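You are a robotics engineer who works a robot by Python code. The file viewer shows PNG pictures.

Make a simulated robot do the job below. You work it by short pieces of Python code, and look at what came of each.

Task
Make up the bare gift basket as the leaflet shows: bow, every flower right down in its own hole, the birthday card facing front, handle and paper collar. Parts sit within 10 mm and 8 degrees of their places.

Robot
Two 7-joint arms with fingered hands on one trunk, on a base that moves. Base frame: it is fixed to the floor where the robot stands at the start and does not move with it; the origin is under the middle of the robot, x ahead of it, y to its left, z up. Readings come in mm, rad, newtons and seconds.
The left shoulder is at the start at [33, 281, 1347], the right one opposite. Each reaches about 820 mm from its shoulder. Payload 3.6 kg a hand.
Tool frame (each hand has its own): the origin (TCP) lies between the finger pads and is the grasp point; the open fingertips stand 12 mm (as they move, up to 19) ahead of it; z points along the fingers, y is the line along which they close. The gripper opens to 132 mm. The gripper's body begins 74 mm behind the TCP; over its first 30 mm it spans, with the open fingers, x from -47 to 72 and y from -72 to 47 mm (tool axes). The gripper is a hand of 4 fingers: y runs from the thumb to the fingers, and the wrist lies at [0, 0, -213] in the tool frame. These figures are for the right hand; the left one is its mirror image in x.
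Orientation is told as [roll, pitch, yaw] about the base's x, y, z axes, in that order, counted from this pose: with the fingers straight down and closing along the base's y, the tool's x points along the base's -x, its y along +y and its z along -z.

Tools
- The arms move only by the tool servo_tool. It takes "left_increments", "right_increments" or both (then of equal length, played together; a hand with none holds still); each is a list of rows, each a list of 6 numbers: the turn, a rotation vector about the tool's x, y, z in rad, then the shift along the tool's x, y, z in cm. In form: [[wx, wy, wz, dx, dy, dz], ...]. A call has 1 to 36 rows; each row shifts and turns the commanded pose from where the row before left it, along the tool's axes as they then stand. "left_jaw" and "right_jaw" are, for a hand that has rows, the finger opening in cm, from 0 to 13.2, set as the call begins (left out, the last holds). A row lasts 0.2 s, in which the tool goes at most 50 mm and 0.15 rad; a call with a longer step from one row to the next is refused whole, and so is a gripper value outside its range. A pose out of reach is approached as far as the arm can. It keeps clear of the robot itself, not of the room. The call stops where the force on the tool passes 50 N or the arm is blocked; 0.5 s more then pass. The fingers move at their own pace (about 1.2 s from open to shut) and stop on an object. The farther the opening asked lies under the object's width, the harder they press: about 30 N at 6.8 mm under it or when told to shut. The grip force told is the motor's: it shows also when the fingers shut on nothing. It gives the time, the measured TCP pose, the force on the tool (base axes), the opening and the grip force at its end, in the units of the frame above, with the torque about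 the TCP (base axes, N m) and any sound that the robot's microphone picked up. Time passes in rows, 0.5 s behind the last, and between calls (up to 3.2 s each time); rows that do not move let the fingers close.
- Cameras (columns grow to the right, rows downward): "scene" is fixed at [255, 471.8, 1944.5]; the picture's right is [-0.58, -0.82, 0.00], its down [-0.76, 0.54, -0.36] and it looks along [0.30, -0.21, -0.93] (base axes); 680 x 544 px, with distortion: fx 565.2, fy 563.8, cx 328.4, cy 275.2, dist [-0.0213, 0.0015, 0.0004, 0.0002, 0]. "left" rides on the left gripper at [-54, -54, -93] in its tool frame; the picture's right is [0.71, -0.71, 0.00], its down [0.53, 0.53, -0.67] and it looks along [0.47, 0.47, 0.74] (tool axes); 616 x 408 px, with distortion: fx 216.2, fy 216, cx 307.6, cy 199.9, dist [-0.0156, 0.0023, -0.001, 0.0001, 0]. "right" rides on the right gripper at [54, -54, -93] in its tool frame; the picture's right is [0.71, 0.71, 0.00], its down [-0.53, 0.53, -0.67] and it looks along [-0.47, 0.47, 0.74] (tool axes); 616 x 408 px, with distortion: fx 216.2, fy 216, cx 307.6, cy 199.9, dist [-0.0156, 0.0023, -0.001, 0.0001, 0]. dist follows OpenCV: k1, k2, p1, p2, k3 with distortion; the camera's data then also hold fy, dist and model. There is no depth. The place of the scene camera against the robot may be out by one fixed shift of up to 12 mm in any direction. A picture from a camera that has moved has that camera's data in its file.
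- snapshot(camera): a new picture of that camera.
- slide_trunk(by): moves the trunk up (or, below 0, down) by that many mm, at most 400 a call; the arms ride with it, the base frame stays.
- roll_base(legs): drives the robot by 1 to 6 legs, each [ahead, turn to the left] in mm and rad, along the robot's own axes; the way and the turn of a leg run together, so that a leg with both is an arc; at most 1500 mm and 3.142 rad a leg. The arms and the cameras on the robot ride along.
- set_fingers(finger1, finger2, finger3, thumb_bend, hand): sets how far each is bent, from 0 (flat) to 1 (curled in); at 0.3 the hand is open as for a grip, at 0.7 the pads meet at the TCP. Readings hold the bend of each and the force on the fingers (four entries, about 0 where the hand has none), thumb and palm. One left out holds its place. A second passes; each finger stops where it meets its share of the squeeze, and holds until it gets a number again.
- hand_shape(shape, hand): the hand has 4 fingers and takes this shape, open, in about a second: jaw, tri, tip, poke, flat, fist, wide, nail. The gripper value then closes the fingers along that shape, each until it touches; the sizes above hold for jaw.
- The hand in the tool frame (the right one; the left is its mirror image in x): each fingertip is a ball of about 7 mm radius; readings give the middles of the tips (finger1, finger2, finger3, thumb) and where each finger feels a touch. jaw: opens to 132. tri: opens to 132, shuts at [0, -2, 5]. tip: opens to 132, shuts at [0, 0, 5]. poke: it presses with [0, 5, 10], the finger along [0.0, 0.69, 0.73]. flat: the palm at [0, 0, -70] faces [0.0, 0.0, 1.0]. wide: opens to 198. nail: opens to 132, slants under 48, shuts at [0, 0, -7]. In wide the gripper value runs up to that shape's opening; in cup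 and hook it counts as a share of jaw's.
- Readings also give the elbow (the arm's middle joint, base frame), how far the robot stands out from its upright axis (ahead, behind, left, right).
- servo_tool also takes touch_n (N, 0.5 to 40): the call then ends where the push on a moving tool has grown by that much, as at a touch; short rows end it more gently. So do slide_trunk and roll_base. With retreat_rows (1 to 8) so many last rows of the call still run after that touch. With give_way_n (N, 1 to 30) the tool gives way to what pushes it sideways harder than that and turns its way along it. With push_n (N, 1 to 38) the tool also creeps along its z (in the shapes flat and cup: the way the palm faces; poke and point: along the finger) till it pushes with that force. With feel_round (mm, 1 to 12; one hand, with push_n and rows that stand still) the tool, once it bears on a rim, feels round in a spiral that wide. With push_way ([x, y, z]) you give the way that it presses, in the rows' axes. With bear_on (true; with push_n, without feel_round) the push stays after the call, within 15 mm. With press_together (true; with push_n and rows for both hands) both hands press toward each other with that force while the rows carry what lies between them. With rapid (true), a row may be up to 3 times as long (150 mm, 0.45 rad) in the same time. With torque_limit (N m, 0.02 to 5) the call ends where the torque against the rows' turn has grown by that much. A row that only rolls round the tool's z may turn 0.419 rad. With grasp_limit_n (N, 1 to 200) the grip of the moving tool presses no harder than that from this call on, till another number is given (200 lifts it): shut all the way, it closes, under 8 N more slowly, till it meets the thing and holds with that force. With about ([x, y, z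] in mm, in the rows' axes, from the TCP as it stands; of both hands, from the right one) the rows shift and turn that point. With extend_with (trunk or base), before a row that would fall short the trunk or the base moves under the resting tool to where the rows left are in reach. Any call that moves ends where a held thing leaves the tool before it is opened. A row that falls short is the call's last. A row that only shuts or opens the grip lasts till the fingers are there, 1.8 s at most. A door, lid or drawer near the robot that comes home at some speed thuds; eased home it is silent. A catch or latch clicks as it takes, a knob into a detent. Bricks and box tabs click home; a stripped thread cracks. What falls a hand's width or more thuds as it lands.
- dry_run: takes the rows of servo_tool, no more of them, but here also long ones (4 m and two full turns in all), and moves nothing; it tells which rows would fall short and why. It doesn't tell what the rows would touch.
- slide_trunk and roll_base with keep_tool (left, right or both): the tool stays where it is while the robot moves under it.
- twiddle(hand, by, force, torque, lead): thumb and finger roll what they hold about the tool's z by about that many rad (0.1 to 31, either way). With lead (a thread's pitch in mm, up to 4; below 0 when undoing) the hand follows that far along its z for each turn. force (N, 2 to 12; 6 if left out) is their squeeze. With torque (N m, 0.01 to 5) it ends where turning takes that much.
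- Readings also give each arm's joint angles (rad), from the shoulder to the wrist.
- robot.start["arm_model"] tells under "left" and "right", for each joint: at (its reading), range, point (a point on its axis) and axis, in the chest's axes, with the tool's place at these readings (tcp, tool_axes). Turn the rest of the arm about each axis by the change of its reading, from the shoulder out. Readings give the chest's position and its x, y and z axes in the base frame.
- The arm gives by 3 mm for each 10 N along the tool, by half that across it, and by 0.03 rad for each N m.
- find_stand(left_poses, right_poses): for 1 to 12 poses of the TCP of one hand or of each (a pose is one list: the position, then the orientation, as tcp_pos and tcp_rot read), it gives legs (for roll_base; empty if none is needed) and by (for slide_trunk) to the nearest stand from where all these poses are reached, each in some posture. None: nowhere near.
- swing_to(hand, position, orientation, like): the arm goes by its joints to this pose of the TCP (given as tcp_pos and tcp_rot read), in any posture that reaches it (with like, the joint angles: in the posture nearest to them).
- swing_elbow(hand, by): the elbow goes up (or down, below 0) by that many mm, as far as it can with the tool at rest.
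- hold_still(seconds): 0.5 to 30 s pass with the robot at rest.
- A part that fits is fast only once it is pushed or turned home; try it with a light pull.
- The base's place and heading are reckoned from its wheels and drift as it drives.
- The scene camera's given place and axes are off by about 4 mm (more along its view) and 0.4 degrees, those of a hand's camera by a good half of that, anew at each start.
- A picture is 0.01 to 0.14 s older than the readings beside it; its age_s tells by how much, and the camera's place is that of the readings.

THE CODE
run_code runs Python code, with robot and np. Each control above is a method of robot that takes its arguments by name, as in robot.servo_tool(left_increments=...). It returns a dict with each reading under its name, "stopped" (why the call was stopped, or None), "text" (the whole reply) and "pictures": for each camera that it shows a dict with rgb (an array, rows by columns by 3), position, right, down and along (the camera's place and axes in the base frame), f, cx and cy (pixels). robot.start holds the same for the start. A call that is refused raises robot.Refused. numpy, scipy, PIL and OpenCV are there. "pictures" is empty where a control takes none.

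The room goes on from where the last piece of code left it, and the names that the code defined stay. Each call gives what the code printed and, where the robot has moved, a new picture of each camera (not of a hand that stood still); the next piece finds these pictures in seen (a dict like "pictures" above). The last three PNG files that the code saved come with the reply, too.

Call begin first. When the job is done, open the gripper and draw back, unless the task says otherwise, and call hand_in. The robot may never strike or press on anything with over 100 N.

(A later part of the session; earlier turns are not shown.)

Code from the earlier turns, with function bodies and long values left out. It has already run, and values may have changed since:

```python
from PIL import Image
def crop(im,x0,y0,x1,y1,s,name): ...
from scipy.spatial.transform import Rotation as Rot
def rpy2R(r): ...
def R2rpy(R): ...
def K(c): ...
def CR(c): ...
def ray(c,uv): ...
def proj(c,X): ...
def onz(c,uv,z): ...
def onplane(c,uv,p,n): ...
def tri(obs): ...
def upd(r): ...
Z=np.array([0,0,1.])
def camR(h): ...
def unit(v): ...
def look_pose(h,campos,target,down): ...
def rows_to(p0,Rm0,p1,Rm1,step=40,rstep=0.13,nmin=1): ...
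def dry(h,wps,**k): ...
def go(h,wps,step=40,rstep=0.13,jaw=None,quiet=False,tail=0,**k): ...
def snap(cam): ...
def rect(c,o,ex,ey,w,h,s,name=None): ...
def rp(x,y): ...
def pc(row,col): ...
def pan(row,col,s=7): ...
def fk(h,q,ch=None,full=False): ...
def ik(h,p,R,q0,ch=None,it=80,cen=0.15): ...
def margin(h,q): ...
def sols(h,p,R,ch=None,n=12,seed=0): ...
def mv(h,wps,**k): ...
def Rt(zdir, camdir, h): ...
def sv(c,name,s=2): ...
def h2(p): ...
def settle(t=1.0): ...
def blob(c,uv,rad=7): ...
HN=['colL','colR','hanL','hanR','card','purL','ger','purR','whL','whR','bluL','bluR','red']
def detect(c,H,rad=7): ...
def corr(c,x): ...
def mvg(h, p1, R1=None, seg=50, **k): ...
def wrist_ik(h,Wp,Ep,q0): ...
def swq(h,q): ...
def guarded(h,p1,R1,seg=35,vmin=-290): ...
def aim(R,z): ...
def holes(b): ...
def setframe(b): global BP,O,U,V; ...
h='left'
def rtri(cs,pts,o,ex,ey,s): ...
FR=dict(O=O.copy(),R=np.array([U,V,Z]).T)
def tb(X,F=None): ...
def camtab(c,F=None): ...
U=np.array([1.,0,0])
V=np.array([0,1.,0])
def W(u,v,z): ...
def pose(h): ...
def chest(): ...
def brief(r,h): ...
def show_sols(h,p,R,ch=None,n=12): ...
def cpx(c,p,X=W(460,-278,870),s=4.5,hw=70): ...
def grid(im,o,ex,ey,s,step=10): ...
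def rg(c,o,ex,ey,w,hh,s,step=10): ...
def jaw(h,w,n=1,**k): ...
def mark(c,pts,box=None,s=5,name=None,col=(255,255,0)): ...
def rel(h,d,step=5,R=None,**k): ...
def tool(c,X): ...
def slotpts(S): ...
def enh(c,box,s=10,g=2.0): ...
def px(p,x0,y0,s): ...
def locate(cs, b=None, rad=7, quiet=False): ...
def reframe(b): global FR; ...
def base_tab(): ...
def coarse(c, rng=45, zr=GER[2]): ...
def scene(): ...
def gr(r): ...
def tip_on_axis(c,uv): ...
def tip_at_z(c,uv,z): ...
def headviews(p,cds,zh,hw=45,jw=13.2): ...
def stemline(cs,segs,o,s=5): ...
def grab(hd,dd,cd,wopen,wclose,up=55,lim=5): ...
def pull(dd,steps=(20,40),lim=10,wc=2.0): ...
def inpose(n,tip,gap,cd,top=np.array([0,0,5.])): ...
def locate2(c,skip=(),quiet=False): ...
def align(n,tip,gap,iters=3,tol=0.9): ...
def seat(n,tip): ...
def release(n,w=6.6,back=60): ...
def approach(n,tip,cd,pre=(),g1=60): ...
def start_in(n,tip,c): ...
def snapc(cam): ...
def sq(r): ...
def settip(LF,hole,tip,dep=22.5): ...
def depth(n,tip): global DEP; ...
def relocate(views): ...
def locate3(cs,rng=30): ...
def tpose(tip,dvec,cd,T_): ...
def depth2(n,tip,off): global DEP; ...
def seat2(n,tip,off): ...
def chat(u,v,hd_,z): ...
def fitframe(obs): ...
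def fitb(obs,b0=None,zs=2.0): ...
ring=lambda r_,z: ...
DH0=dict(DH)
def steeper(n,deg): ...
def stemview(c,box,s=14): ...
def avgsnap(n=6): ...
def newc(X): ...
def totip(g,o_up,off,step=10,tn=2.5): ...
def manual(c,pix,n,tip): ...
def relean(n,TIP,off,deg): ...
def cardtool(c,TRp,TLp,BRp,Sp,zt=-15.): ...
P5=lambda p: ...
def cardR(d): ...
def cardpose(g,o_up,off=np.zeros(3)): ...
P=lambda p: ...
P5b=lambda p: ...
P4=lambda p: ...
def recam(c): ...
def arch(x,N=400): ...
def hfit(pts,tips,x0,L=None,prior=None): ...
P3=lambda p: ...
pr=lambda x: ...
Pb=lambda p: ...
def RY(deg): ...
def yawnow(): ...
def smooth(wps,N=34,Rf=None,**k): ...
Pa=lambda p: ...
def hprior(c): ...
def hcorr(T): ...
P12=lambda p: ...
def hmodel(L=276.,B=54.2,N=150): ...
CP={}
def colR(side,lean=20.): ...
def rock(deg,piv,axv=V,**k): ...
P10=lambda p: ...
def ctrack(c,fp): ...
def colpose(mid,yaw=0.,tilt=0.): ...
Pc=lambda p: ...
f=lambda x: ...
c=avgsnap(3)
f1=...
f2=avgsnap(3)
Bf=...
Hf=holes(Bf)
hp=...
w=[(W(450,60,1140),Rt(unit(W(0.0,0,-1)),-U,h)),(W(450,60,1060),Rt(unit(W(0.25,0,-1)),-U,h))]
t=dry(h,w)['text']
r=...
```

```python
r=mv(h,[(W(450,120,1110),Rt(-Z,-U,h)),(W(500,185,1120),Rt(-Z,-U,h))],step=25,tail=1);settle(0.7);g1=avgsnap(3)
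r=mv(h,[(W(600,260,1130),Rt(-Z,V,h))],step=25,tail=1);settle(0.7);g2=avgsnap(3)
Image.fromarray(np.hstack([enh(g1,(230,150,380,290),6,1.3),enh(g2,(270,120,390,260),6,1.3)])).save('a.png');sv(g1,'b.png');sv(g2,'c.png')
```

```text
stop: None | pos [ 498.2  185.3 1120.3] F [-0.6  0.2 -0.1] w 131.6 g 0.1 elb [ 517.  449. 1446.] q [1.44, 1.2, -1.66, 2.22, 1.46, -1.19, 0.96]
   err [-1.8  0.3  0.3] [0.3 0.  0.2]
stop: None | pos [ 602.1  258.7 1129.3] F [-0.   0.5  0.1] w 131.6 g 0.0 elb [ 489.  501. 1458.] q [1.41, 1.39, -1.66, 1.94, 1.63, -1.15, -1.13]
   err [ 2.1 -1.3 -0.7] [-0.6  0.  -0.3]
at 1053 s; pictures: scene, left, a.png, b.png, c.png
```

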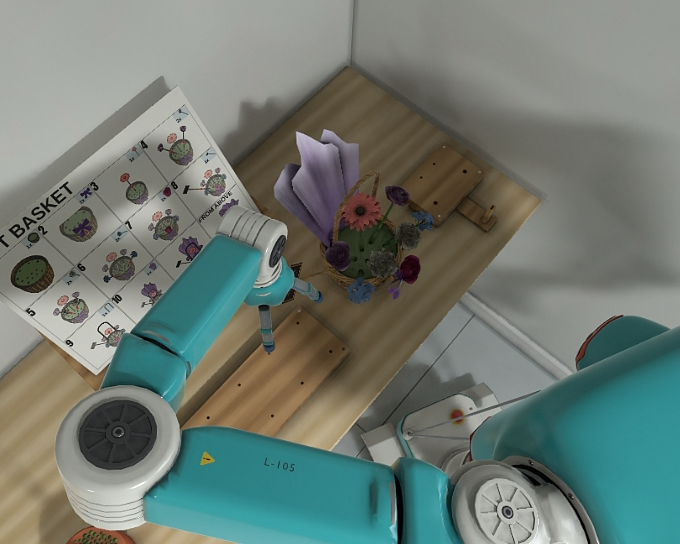

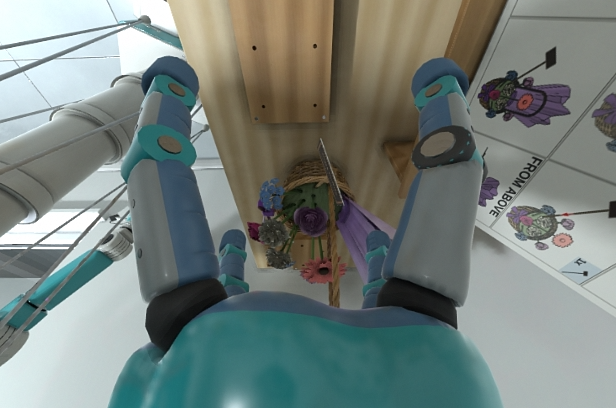

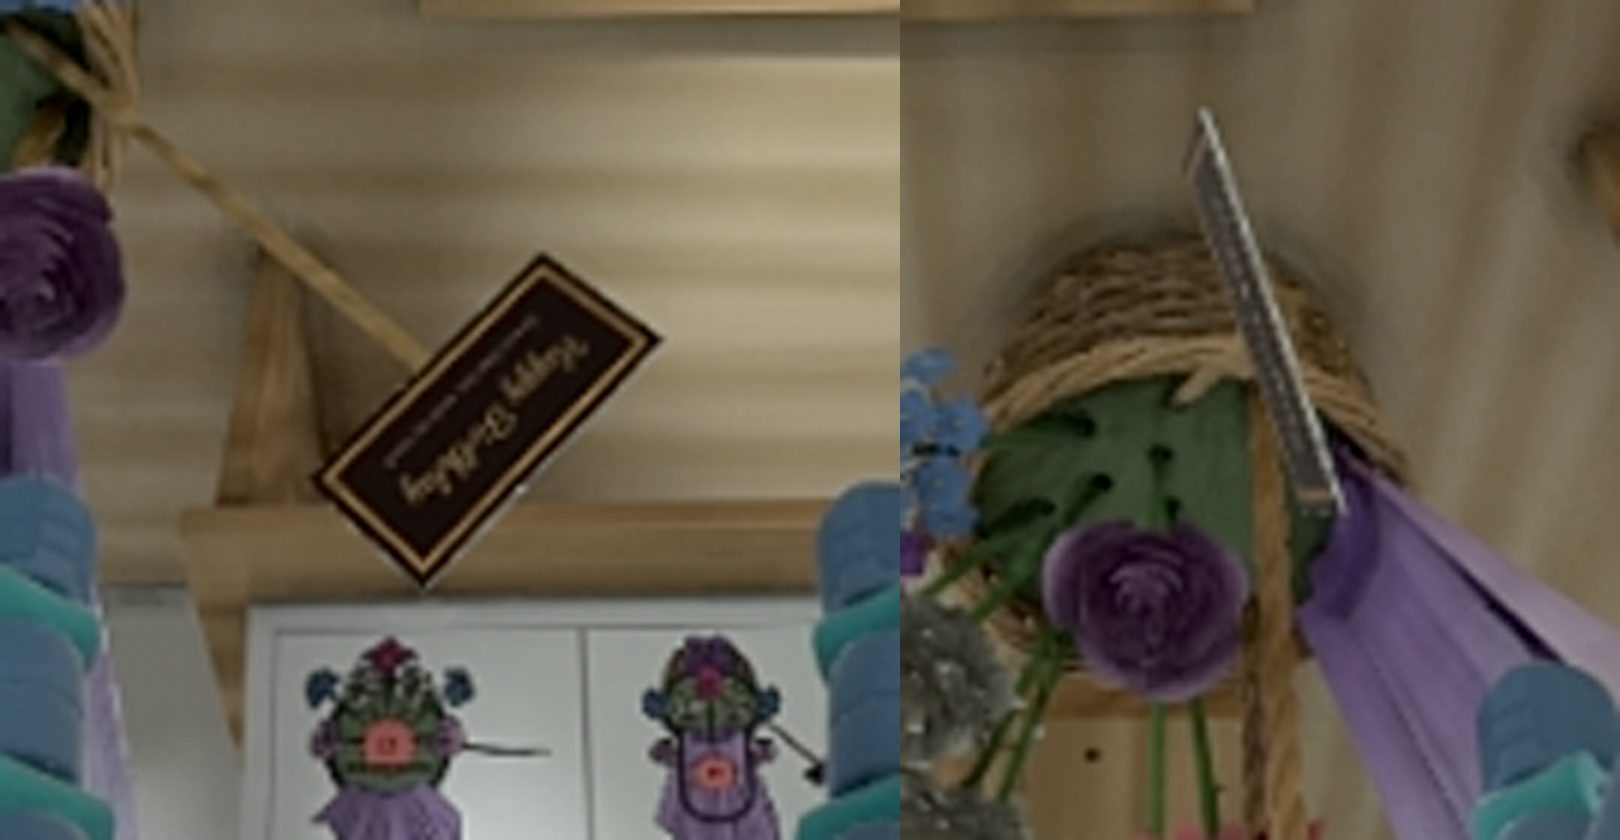

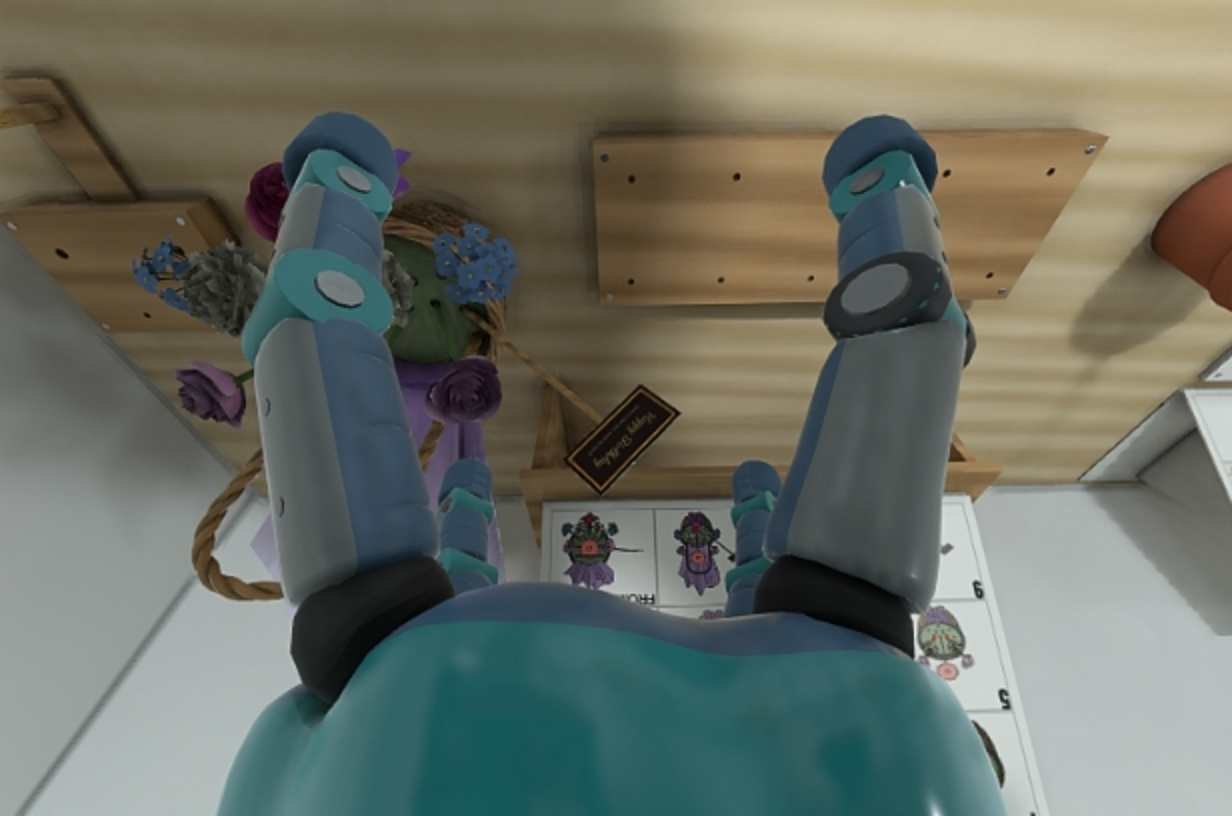

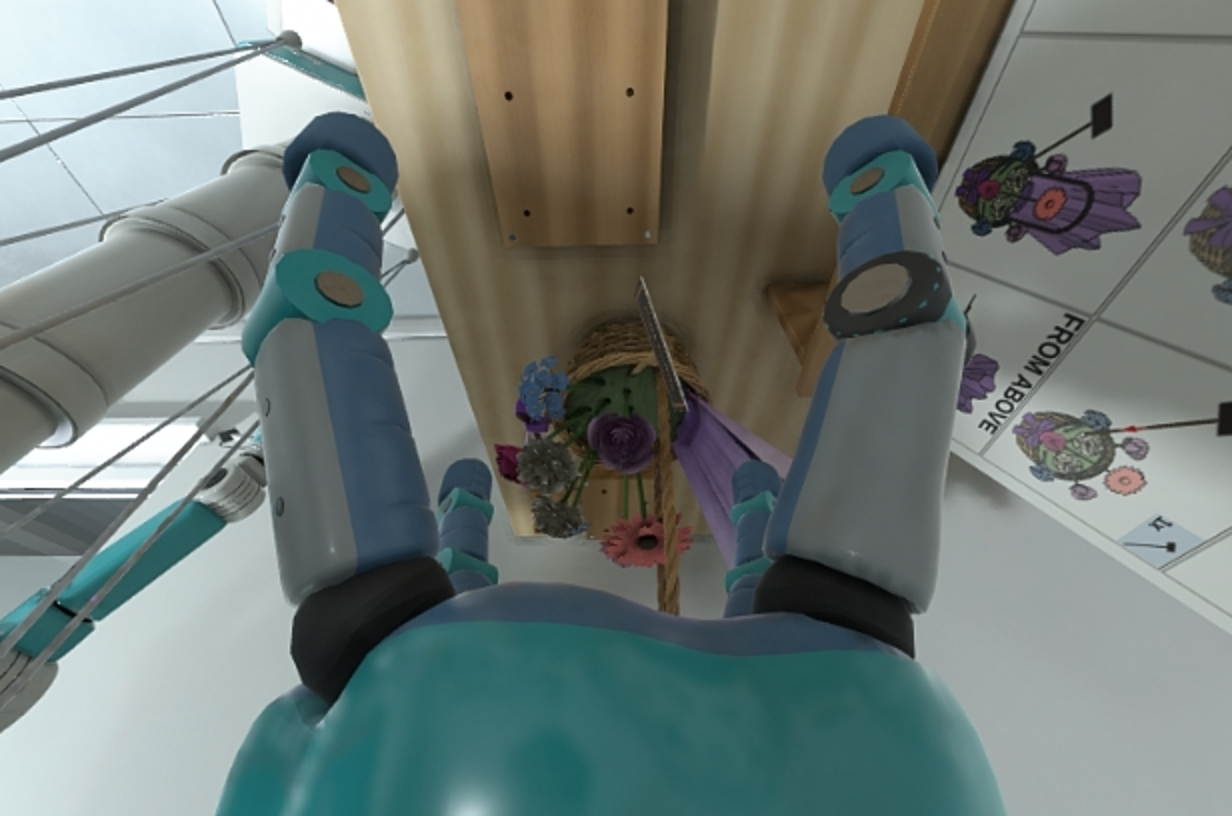

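```python
obs=[(g1,W(525.5,192.8,832.5),h2((631,179)),.7),(g1,W(525.5,277.5,832.5),h2((737,177)),.7),(g1,W(525.5,448.5,832.5),h2((947,173)),.7),(g1,W(525.5,534.3,832.5),h2((1051,172)),.7),(g1,W(617.3,192.8,832.5),h2((631,282)),.7),(g1,W(617.3,277.5,832.5),h2((721,280)),.7),(g1,W(617.3,363,832.5),h2((811,278)),.7),(g1,W(617.3,534.3,832.5),h2((990,275)),.7),
(g2,W(525.5,277.5,832.5),h2((509,96)),.7),(g2,W(617.3,277.5,832.5),h2((630,92)),.7),(g2,W(525.5,192.8,832.5),h2((527,213)),.7),(g2,W(617.3,192.8,832.5),h2((630,211)),.7)]
b=fitframe(obs);reframe(b);Rz=Rot.from_euler('z',b[3]).as_matrix();g1,g2=recam(g1),recam(g2)
A=dict(BL=(544,252),TL=(664,339),TR=(423,588),BR=(307,478));B=dict(TL=(303,108),BL=(282,172),TR=(443,512),BR=(400,512))
def cardstate(CC):
    cr=unit(CC['TR']+CC['BR']-CC['TL']-CC['BL']);up=unit(CC['TR']+CC['TL']-CC['BR']-CC['BL']);nn=unit(np.cross(cr,up));nn*=np.sign(nn@-U)
    d0=DH0['card'];n2=unit(-U+d0*d0[0]);e2=np.cross(d0,n2)
    print('normal',nn.round(3).tolist(),'right',cr.round(3).tolist(),'up',up.round(3).tolist(),'spin %.1f'%np.degrees(np.arctan2(nn@e2,nn@n2)),'centre',np.mean(list(CC.values()),0));return cr,up,nn
CC={}
for k in A: CC[k],res=tri([(g1,px(A[k],230,150,6)),(g2,px(B[k],270,120,6))]);print(k,CC[k],res)
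cardstate(CC)
```

```text
frame off [ 2.5 10.  -1.4] yaw 1.40 res [ 1.2  0.3 -0.1 -0.  -0.2 -0.1  0.1 -0.7  1.   0.9  0.1  0.9 -0.1  1.  -0.3  0.7 -1.3  1.  -0.2  0.8 -0.9  0.1  0.2 -0.6 -1.4]
BL [615.6 193.2 985. ] [0.6 0.6]
TL [ 619.   218.8 1010.1] [0.3 0.3]
TR [ 642.1  166.  1058.1] [0.2 0.2]
BR [ 638.6  140.6 1031.4] [0.2 0.2]
normal [-0.946, -0.16, 0.283] right [0.31, -0.709, 0.634] up [0.095, 0.698, 0.71] spin 17.9 centre [ 628.8  179.7 1021.1]
at 1053 s; pictures: none, as the robot has not moved
```

```python
r=upd(robot.hold_still(seconds=15));g3=avgsnap(3)
dimg=np.hstack([enh(k,(300,130,360,215),8,1.3) for k in (g2,g3)]);Image.fromarray(dimg).save('a.png')
cr,up,nn=cardstate(CC);cen=np.mean(list(CC.values()),0);SP=cen-nn*3.6
mouth=onz(g2,px((280,400),270,120,6),872.5);sa=unit(SP-mouth);print(mouth,SP,sa.round(3).tolist())
d0=DH0['card'];n2=unit(-U+d0*d0[0]);n1=unit(np.cross(Z,d0));nd=unit(n1+n2);nd=unit(nd-sa*(nd@sa));rd=unit(np.cross(sa,nd));rd*=np.sign(rd@-V);print(nd.round(3).tolist(),rd.round(3).tolist())
RK_=Rt(-sa,rd,h)
w=[(W(600,260,1135),Rt(-Z,-U,h)),(W(610,265,1135),Rt(-Z,-V,h)),(SP+sa*85,RK_)]
t=dry(h,w+[(SP+sa*5,RK_),(SP+sa*5-nd*22,RK_)])['text'];print(t[:200])
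if 'every row' in t:
    r=mv(h,w,step=20,jaw=7.2,tail=2);settle(0.7);c=avgsnap(3)
    Image.fromarray(mark(c,list(CC.values())+[SP,mouth],(238,30,378,250),5)).save('b.png')
```

```text
normal [-0.946, -0.16, 0.283] right [0.31, -0.709, 0.634] up [0.095, 0.698, 0.71] spin 17.9 centre [ 628.8  179.7 1021.1]
[618.5  42.5 872.5] [ 632.2  180.2 1020.1] [0.068, 0.681, 0.73]
[-0.998, 0.06, 0.037] [-0.018, -0.73, 0.683]
every row is in reach
left fingertips at the last pose, as now bent (base frame): [[658.0, 287.0, 1051.0], [644.0, 361.0, 980.0], [542.0, 346.0, 985.0], [556.0, 272.0, 1055.0]]
stop: None | pos [ 638.2  240.1 1080.9] F [-0.   0.3  0.7] w 71.6 g 0.2 elb [ 466.  545. 1395.] q [0.87, 1.44, -1.38, 1.62, 2.48, -0.68, 0.92]
   err [ 0.2  2.  -1.3] [ 0.3 -0.1 -0. ]
at 1075 s; pictures: scene, left, a.png, b.png
```

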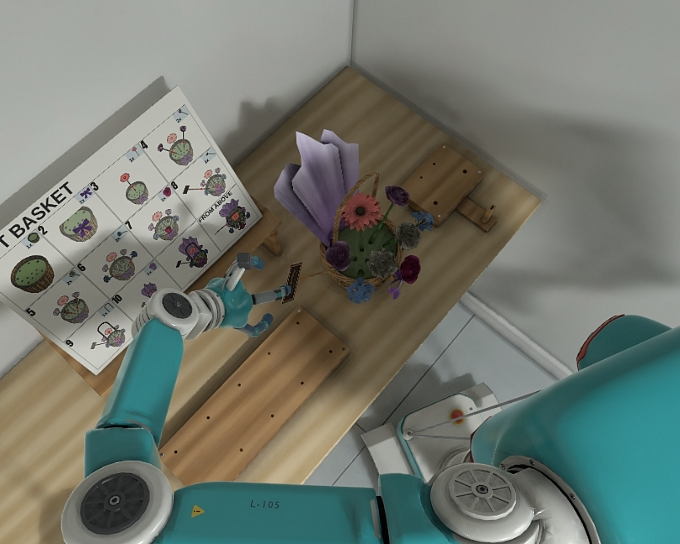

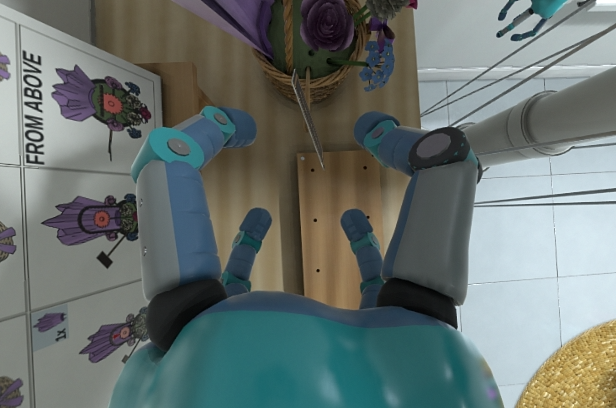

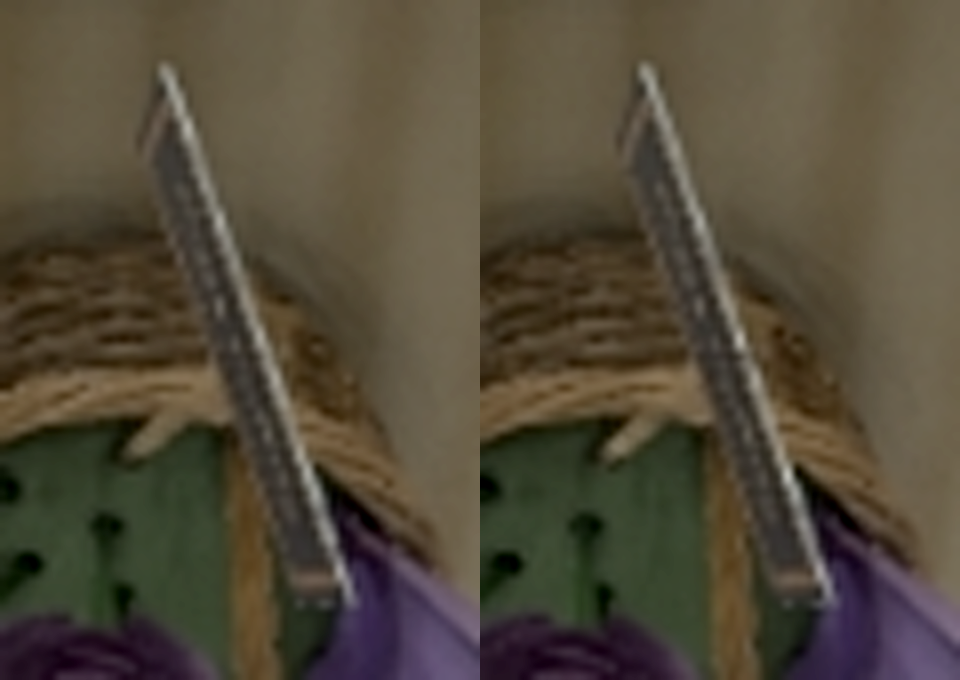

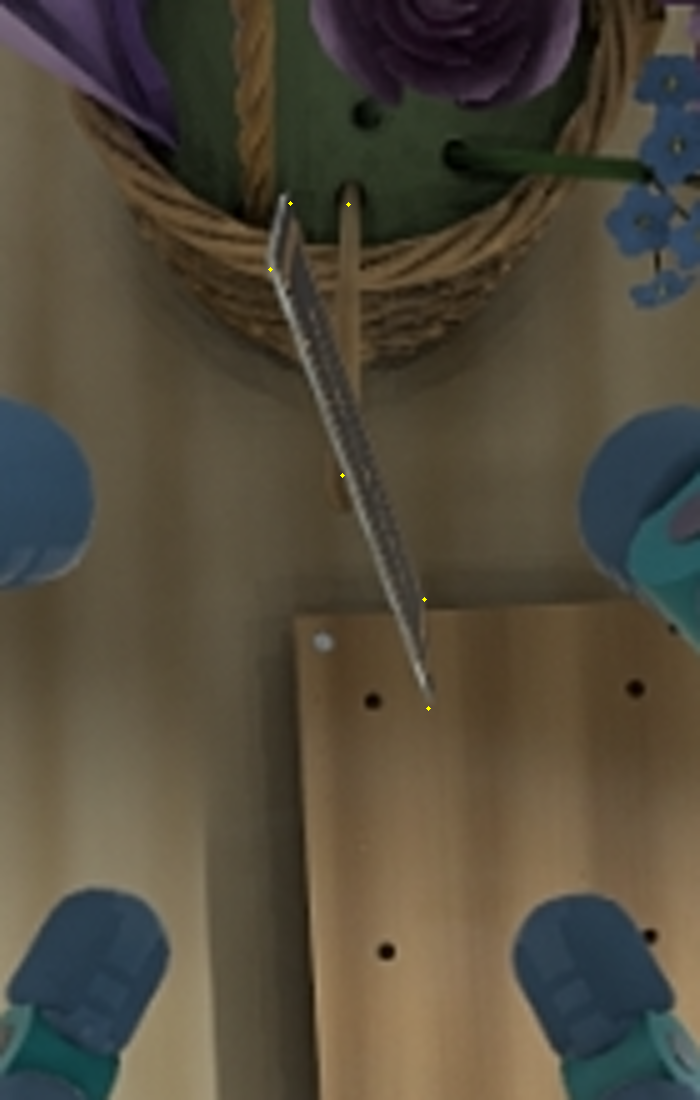

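```python
r=mv(h,[(SP+sa*5+nd*1.5,RK_)],step=6,touch_n=1.8,tail=1);cs=[snapc(h)];p0=pose(h)[0]
for s_ in (8,11,13,15):
    r=go(h,[(p0-nd*(s_+1.5),RK_)],step=1.5,touch_n=1.5,tail=2,quiet=True);cs.append(snapc(h));print(s_,(pose(h)[0]-SP)@nd,np.array(r['left_wrist_force'])@FR['R'],r['left_finger forces'],r['stopped'])
    if r['stopped']: break
Image.fromarray(np.hstack([enh(k,(278,60,378,290),3,1.3) for k in cs])).save('a.png')
```

```text
stop: None | pos [ 630.1  182.2 1023.4] F [0.8 0.2 0.9] w 71.6 g 0.0 elb [ 492.  505. 1349.] q [0.89, 1.25, -1.46, 1.55, 2.44, -0.56, 0.96]
   err [-0.9 -1.6 -0.5] [ 0.   0.3 -0. ]
8 -7.021455515411136 [-0.   0.4  0.7] [0.1, 0.0, 0.1, 0.0, 0.0, 0.0] None
11 -9.51218531737262 [-0.3  0.2  0. ] [0.0, 0.0, 0.1, 0.0, 0.1, 0.0] None
13 -13.822996369880046 [-0.2  0.2  0.5] [0.0, 0.1, 0.1, 0.0, 0.0, 0.0] None
15 -15.562758160510095 [ 0.2 -1.  -0.5] [0.0, 0.1, 0.0, 0.1, 0.0, 0.0] None
at 1084 s; pictures: scene, left, a.png
```

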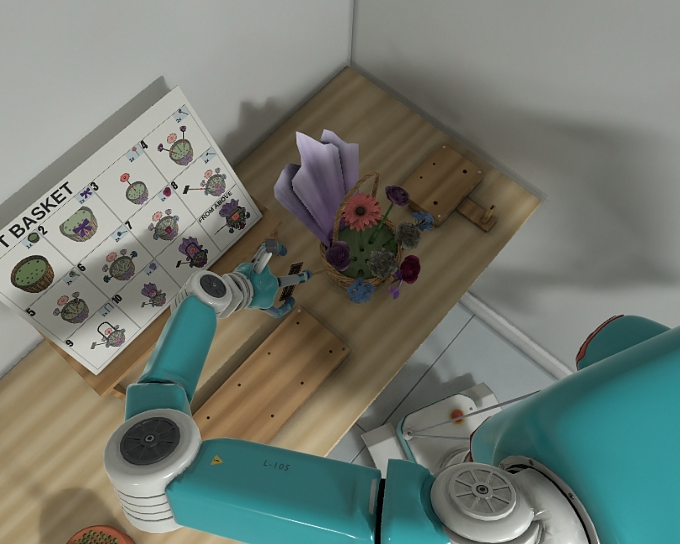

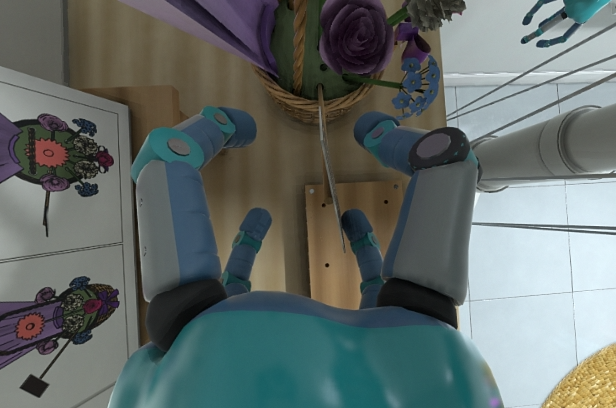

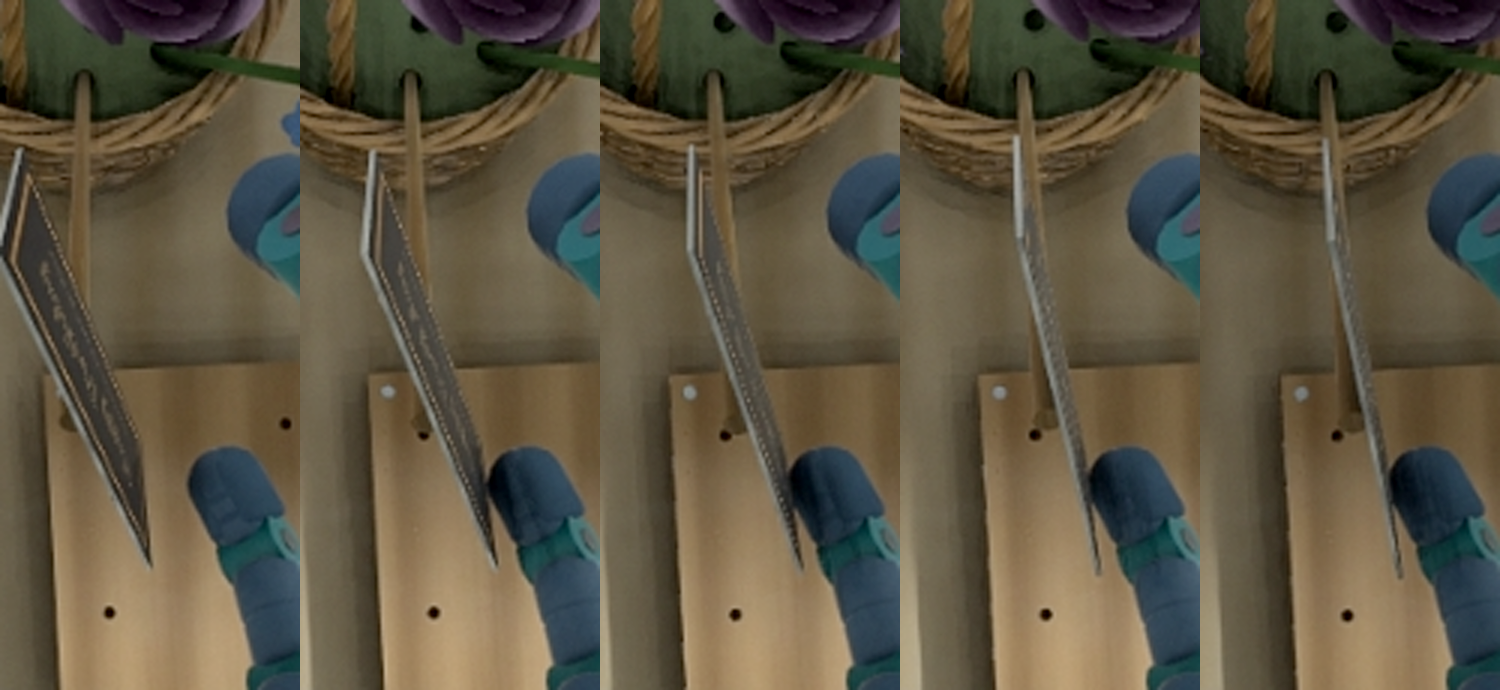

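```python
def spin(c,TRp,TLp):
    # top edge lies in the plane across the stick, 18.9 mm above the card's middle
    tr=onplane(c,TRp,SP+sa*18.9,sa);tl=onplane(c,TLp,SP+sa*18.9,sa);e=unit(tr-tl)
    a=np.degrees(np.arctan2(-(e@nd),e@rd));print('spin %.1f'%a,'width %.1f'%np.linalg.norm(tr-tl),'mid off',((tr+tl)/2-SP)@nd);return a
P3=lambda p: px(p,278,60,3)
spin(cs[0],P3((2,245)),P3((151,568)));spin(cs[3],P3((120,235)),P3((199,575)));a=spin(cs[4],P3((131,238)),P3((200,578)))
```

```text
spin 18.9 width 74.7 mid off 5.079191475753289
spin 13.8 width 76.0 mid off 1.5507686067149034
spin 13.0 width 76.6 mid off -0.3681496648699212
at 1084 s; pictures: none, as the robot has not moved
```

```python
cs=[cs[-1]]
for s_ in (12,8,0):
    r=go(h,[(p0-nd*(s_+1.5),RK_)],step=1.5,touch_n=1.5,tail=3,quiet=True);cs.append(snapc(h));print(s_,(pose(h)[0]-SP)@nd)
settle(2);cs.append(snapc(h))
Image.fromarray(np.hstack([enh(k,(268,60,368,290),3,1.3) for k in cs])).save('a.png')
```

```text
12 -8.646033985603198
8 -9.127951618435125
0 1.2925254048919836
at 1091 s; pictures: scene, left, a.png
```

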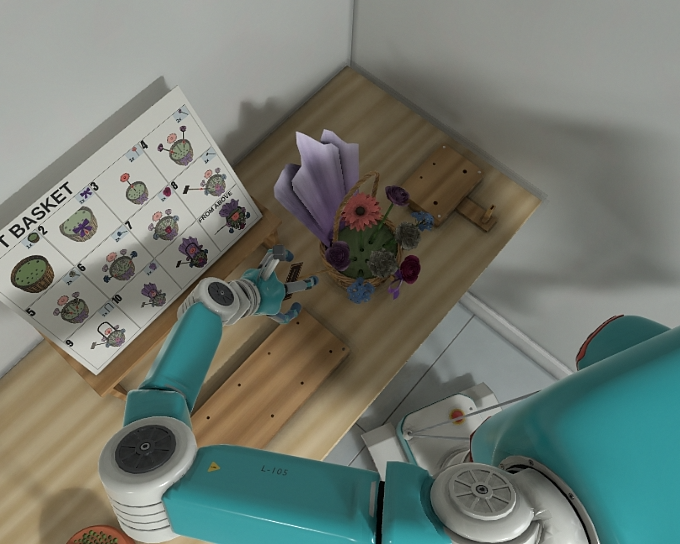

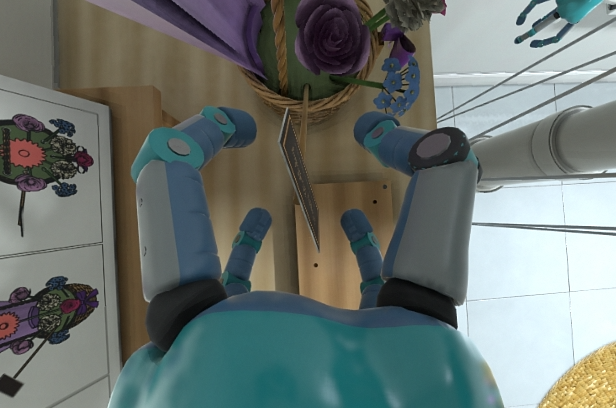

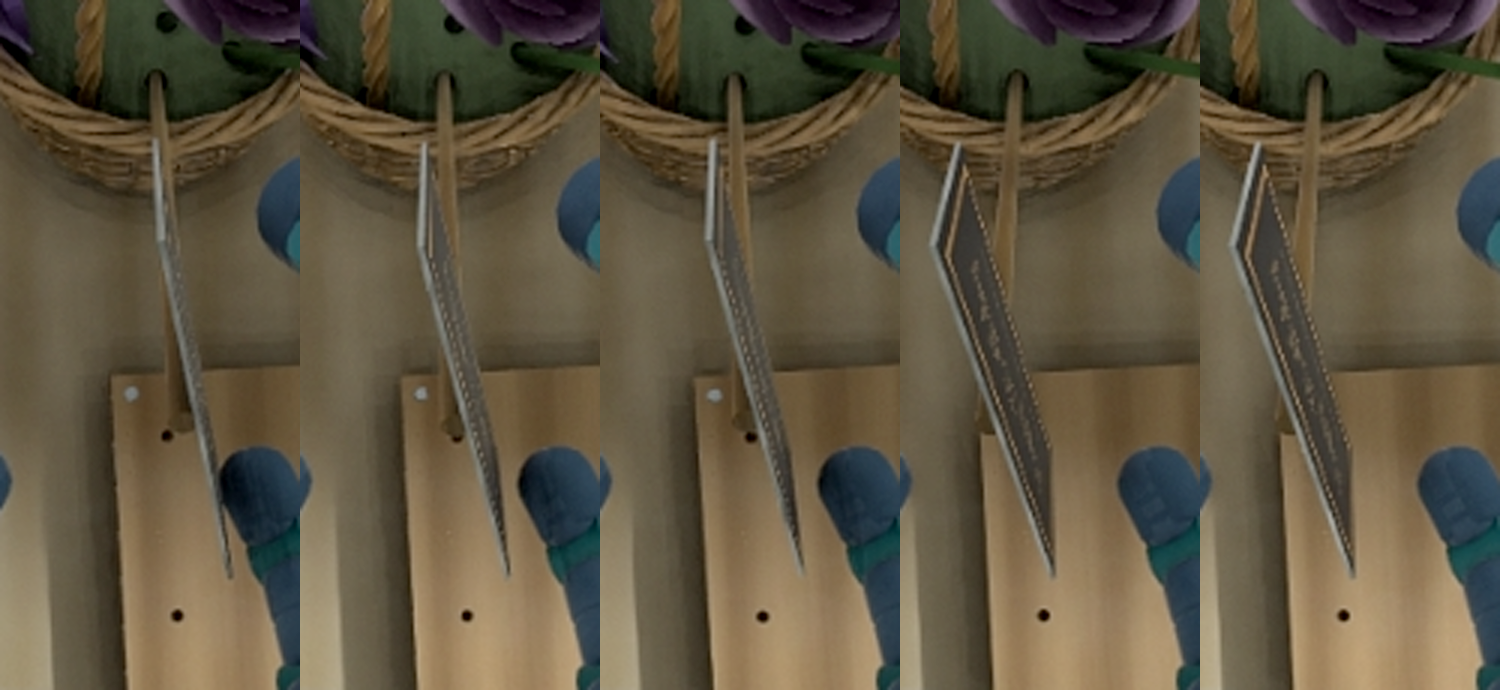

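```python
cs=[cs[-1]];pb=SP+sa*5
for s_ in (14,19,23,27,30):
    r=go(h,[(pb+nd*s_,RK_)],step=1.5,touch_n=1.5,tail=3,quiet=True);cs.append(snapc(h));print(s_,(pose(h)[0]-SP)@nd,(cs[-1]['tp']-SP)@nd,np.array(r['left_wrist_force'])@FR['R'],r['left_finger forces'],r['stopped'])
    if r['stopped']: break
Image.fromarray(np.hstack([enh(k,(228,60,328,290),3,1.3) for k in cs[1:]])).save('a.png')
```

```text
14 14.148944190563506 14.526527910615489 [ 0.3 -0.2  0.4] [0.1, 0.0, 0.0, 0.0, 0.0, 0.0] None
19 18.66013514481905 19.51641944645805 [ 0.4 -0.4  1.2] [0.0, 0.1, 0.0, 0.1, 0.0, 0.0] None
23 22.999631656651385 23.137449872861374 [0.  0.2 0.9] [0.1, 0.1, 0.0, 0.1, 0.1, 0.0] None
27 27.833731474864116 28.41479347437779 [-0.1  0.5 -0.1] [0.0, 0.1, 0.1, 0.1, 0.1, 0.0] None
30 31.512792226077796 31.714471012830572 [ 0.6 -0.6  0. ] [0.0, 0.1, 0.0, 0.1, 0.0, 0.0] None
at 1099 s; pictures: scene, left, a.png
```

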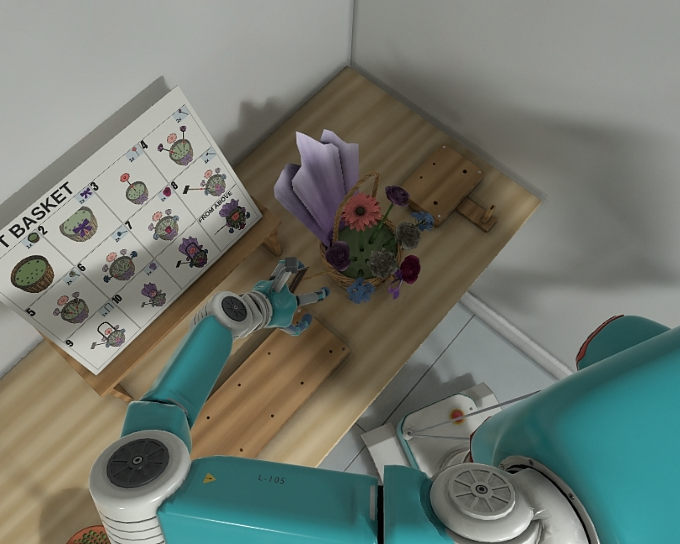

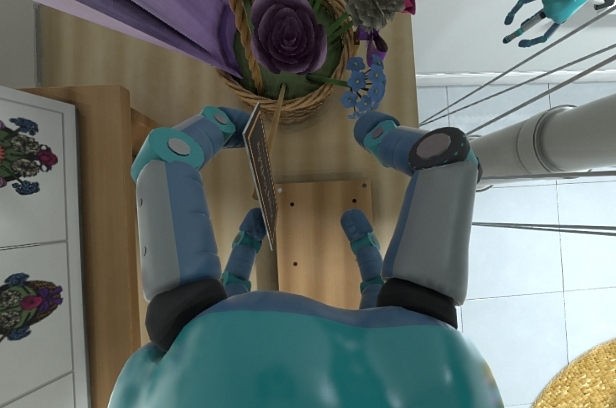

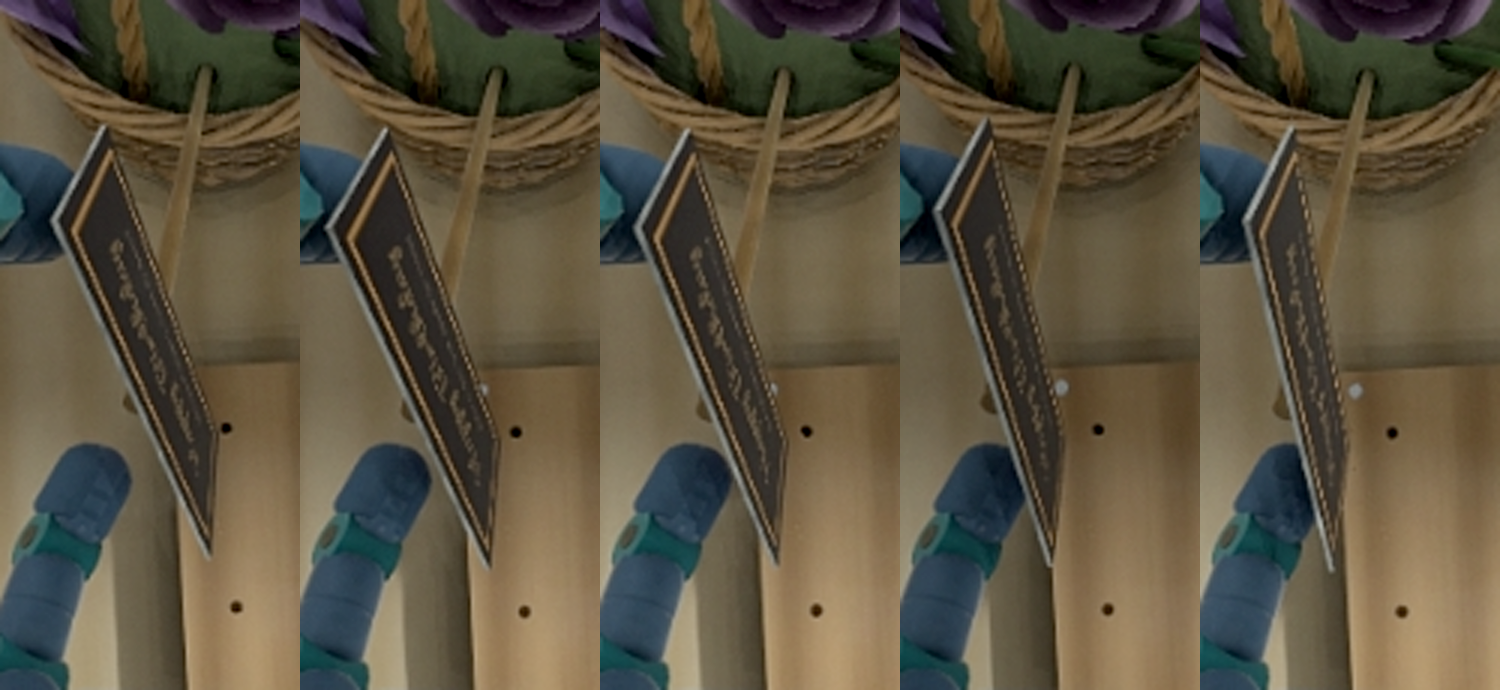

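```python
P3=lambda p: px(p,228,60,3)
for k,(a_,b_) in zip(cs[1:],[((54,218),(209,557)),((28,229),(189,568)),((35,229),(177,568)),((36,211),(151,568)),((46,222),(132,572))]): spin(k,P3(a_),P3(b_))
print(onz(cs[-1],P3((166,82)),872.5),mouth)
```

```text
spin 13.8 width 74.7 mid off -0.1939265369230555
spin 13.3 width 76.0 mid off 1.047675386305949
spin 10.3 width 75.6 mid off 3.7702950847830747
spin 5.7 width 76.8 mid off 6.755808218719586
spin 1.8 width 75.9 mid off 8.681387260407751
[617.8  42.5 872.5] [618.5  42.5 872.5]
at 1099 s; pictures: none, as the robot has not moved
```

```python
r=go(h,[(pb+nd*33,RK_)],step=1.0,touch_n=1.5,tail=3,quiet=True);ca=snapc(h);print((ca['tp']-SP)@nd,r['stopped'],np.array(r['left_wrist_force'])@FR['R'])
r=go(h,[(pb+nd*10,RK_)],step=2.0,touch_n=1.5,tail=3,quiet=True);settle(2);cb=avgsnap(3)
Image.fromarray(np.hstack([enh(ca,(228,60,328,290),5,1.3),enh(cb,(258,60,358,290),5,1.3)])).save('a.png')
```

```text
34.110526494563 None [-0.3  0.3 -0.2]
at 1105 s; pictures: scene, left, a.png
```

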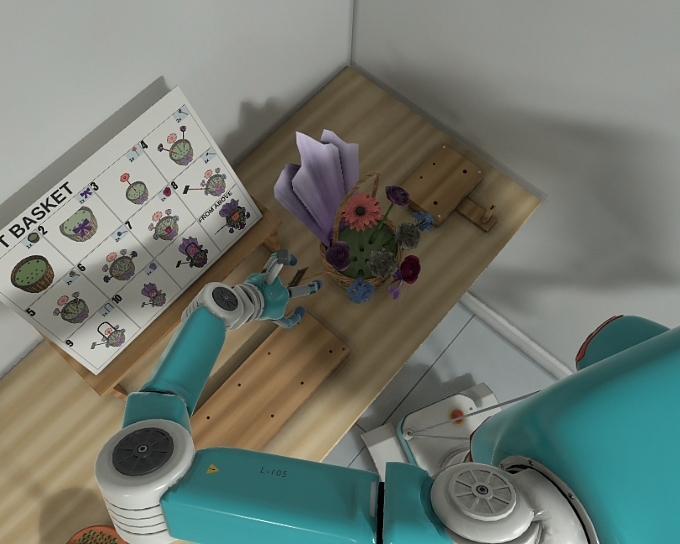

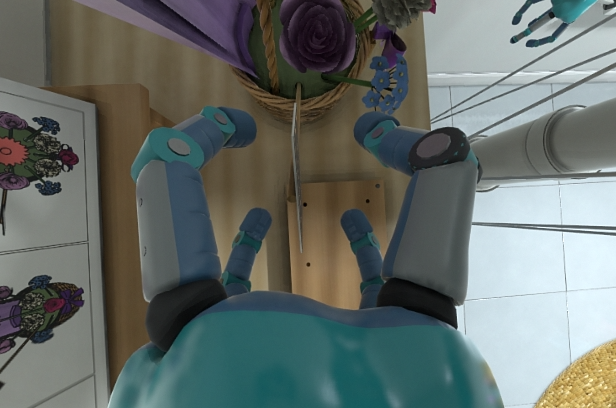

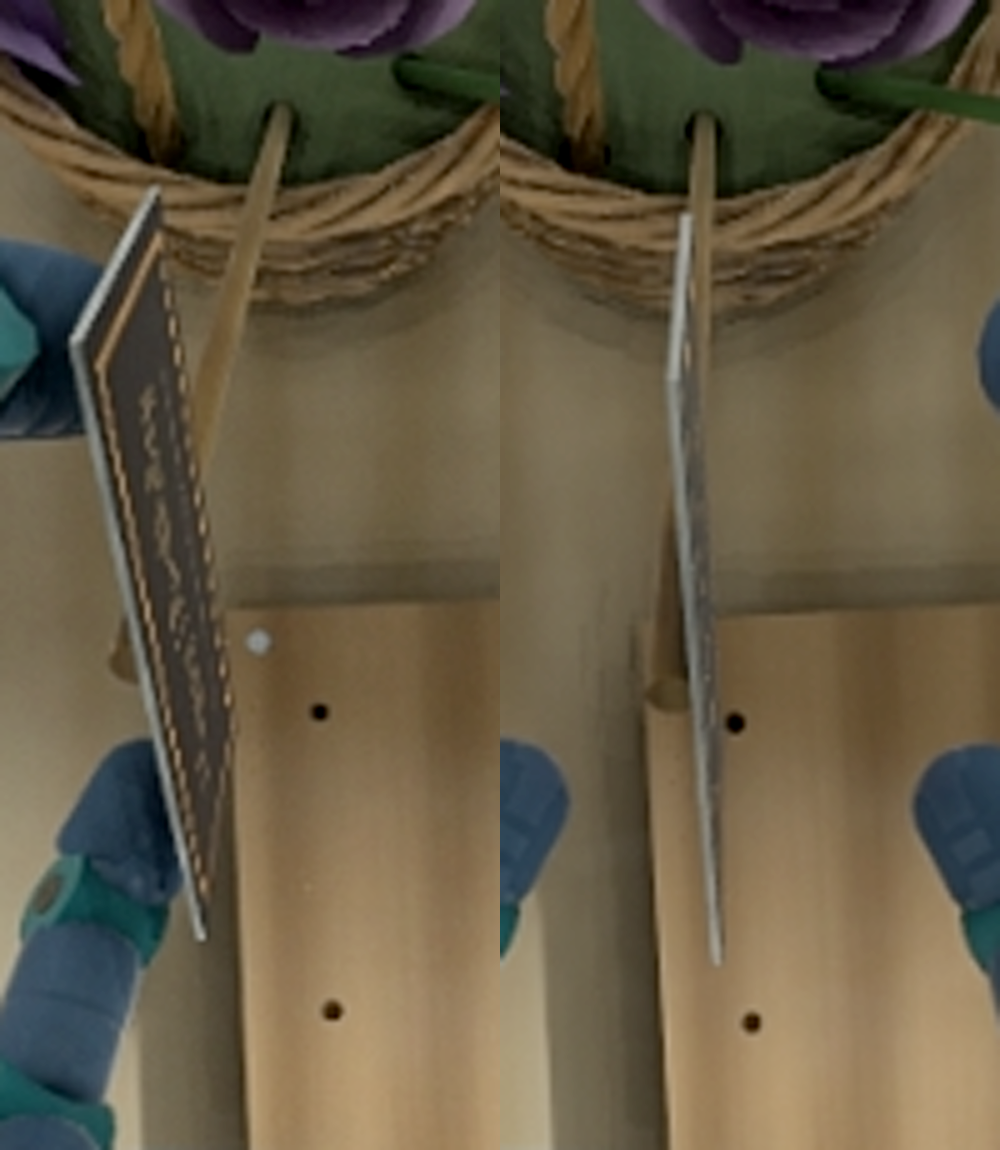

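```python
spin(ca,px((76,341),228,60,5),px((201,940),228,60,5));spin(cb,px((173,378),258,60,5),px((217,966),258,60,5))
for k in (ca,cb): print(np.degrees(Rot.from_matrix(k['tR']@RK_.T).as_rotvec()),(k['tp']-SP)@nd)
print(onz(cb,px((203,131),258,60,5),872.5),onz(ca,px((280,122),228,60,5),872.5))
```

```text
spin 0.1 width 76.9 mid off 10.058819578645622
spin 1.4 width 76.7 mid off 7.710849756464803
[ 0.4 -0.4  0.5] 34.110526494563
[ 0.2  0.1 -0. ] 12.259438050865521
[617.7  40.9 872.5] [616.8  43.2 872.5]
at 1105 s; pictures: none, as the robot has not moved
```

```python
r=go(h,[(pb+nd*9+sa*60,RK_)],step=6,touch_n=1.8,tail=2);settle(1);e1=avgsnap(4)
r=upd(robot.hold_still(seconds=30));e2_=avgsnap(4);r=upd(robot.hold_still(seconds=30));e3=avgsnap(4)
Image.fromarray(np.hstack([enh(k,(278,55,338,205),7,1.3) for k in (e1,e2_,e3)])).save('a.png')
print(np.abs(e1['rgb'].astype(int)-e3['rgb']).max(2)[:230,200:420].max())
```

```text
stop: None | pos [ 627.8  225.2 1067.5] F [ 0.2 -0.1 -0.2] w 71.6 g 0.1 elb [ 470.  539. 1384.] q [0.88, 1.42, -1.42, 1.65, 2.47, -0.63, 0.94]
   err [ 0.2  0.2 -0.4] [0.1 0.1 0. ]
34
at 1170 s; pictures: scene, left, a.png
```

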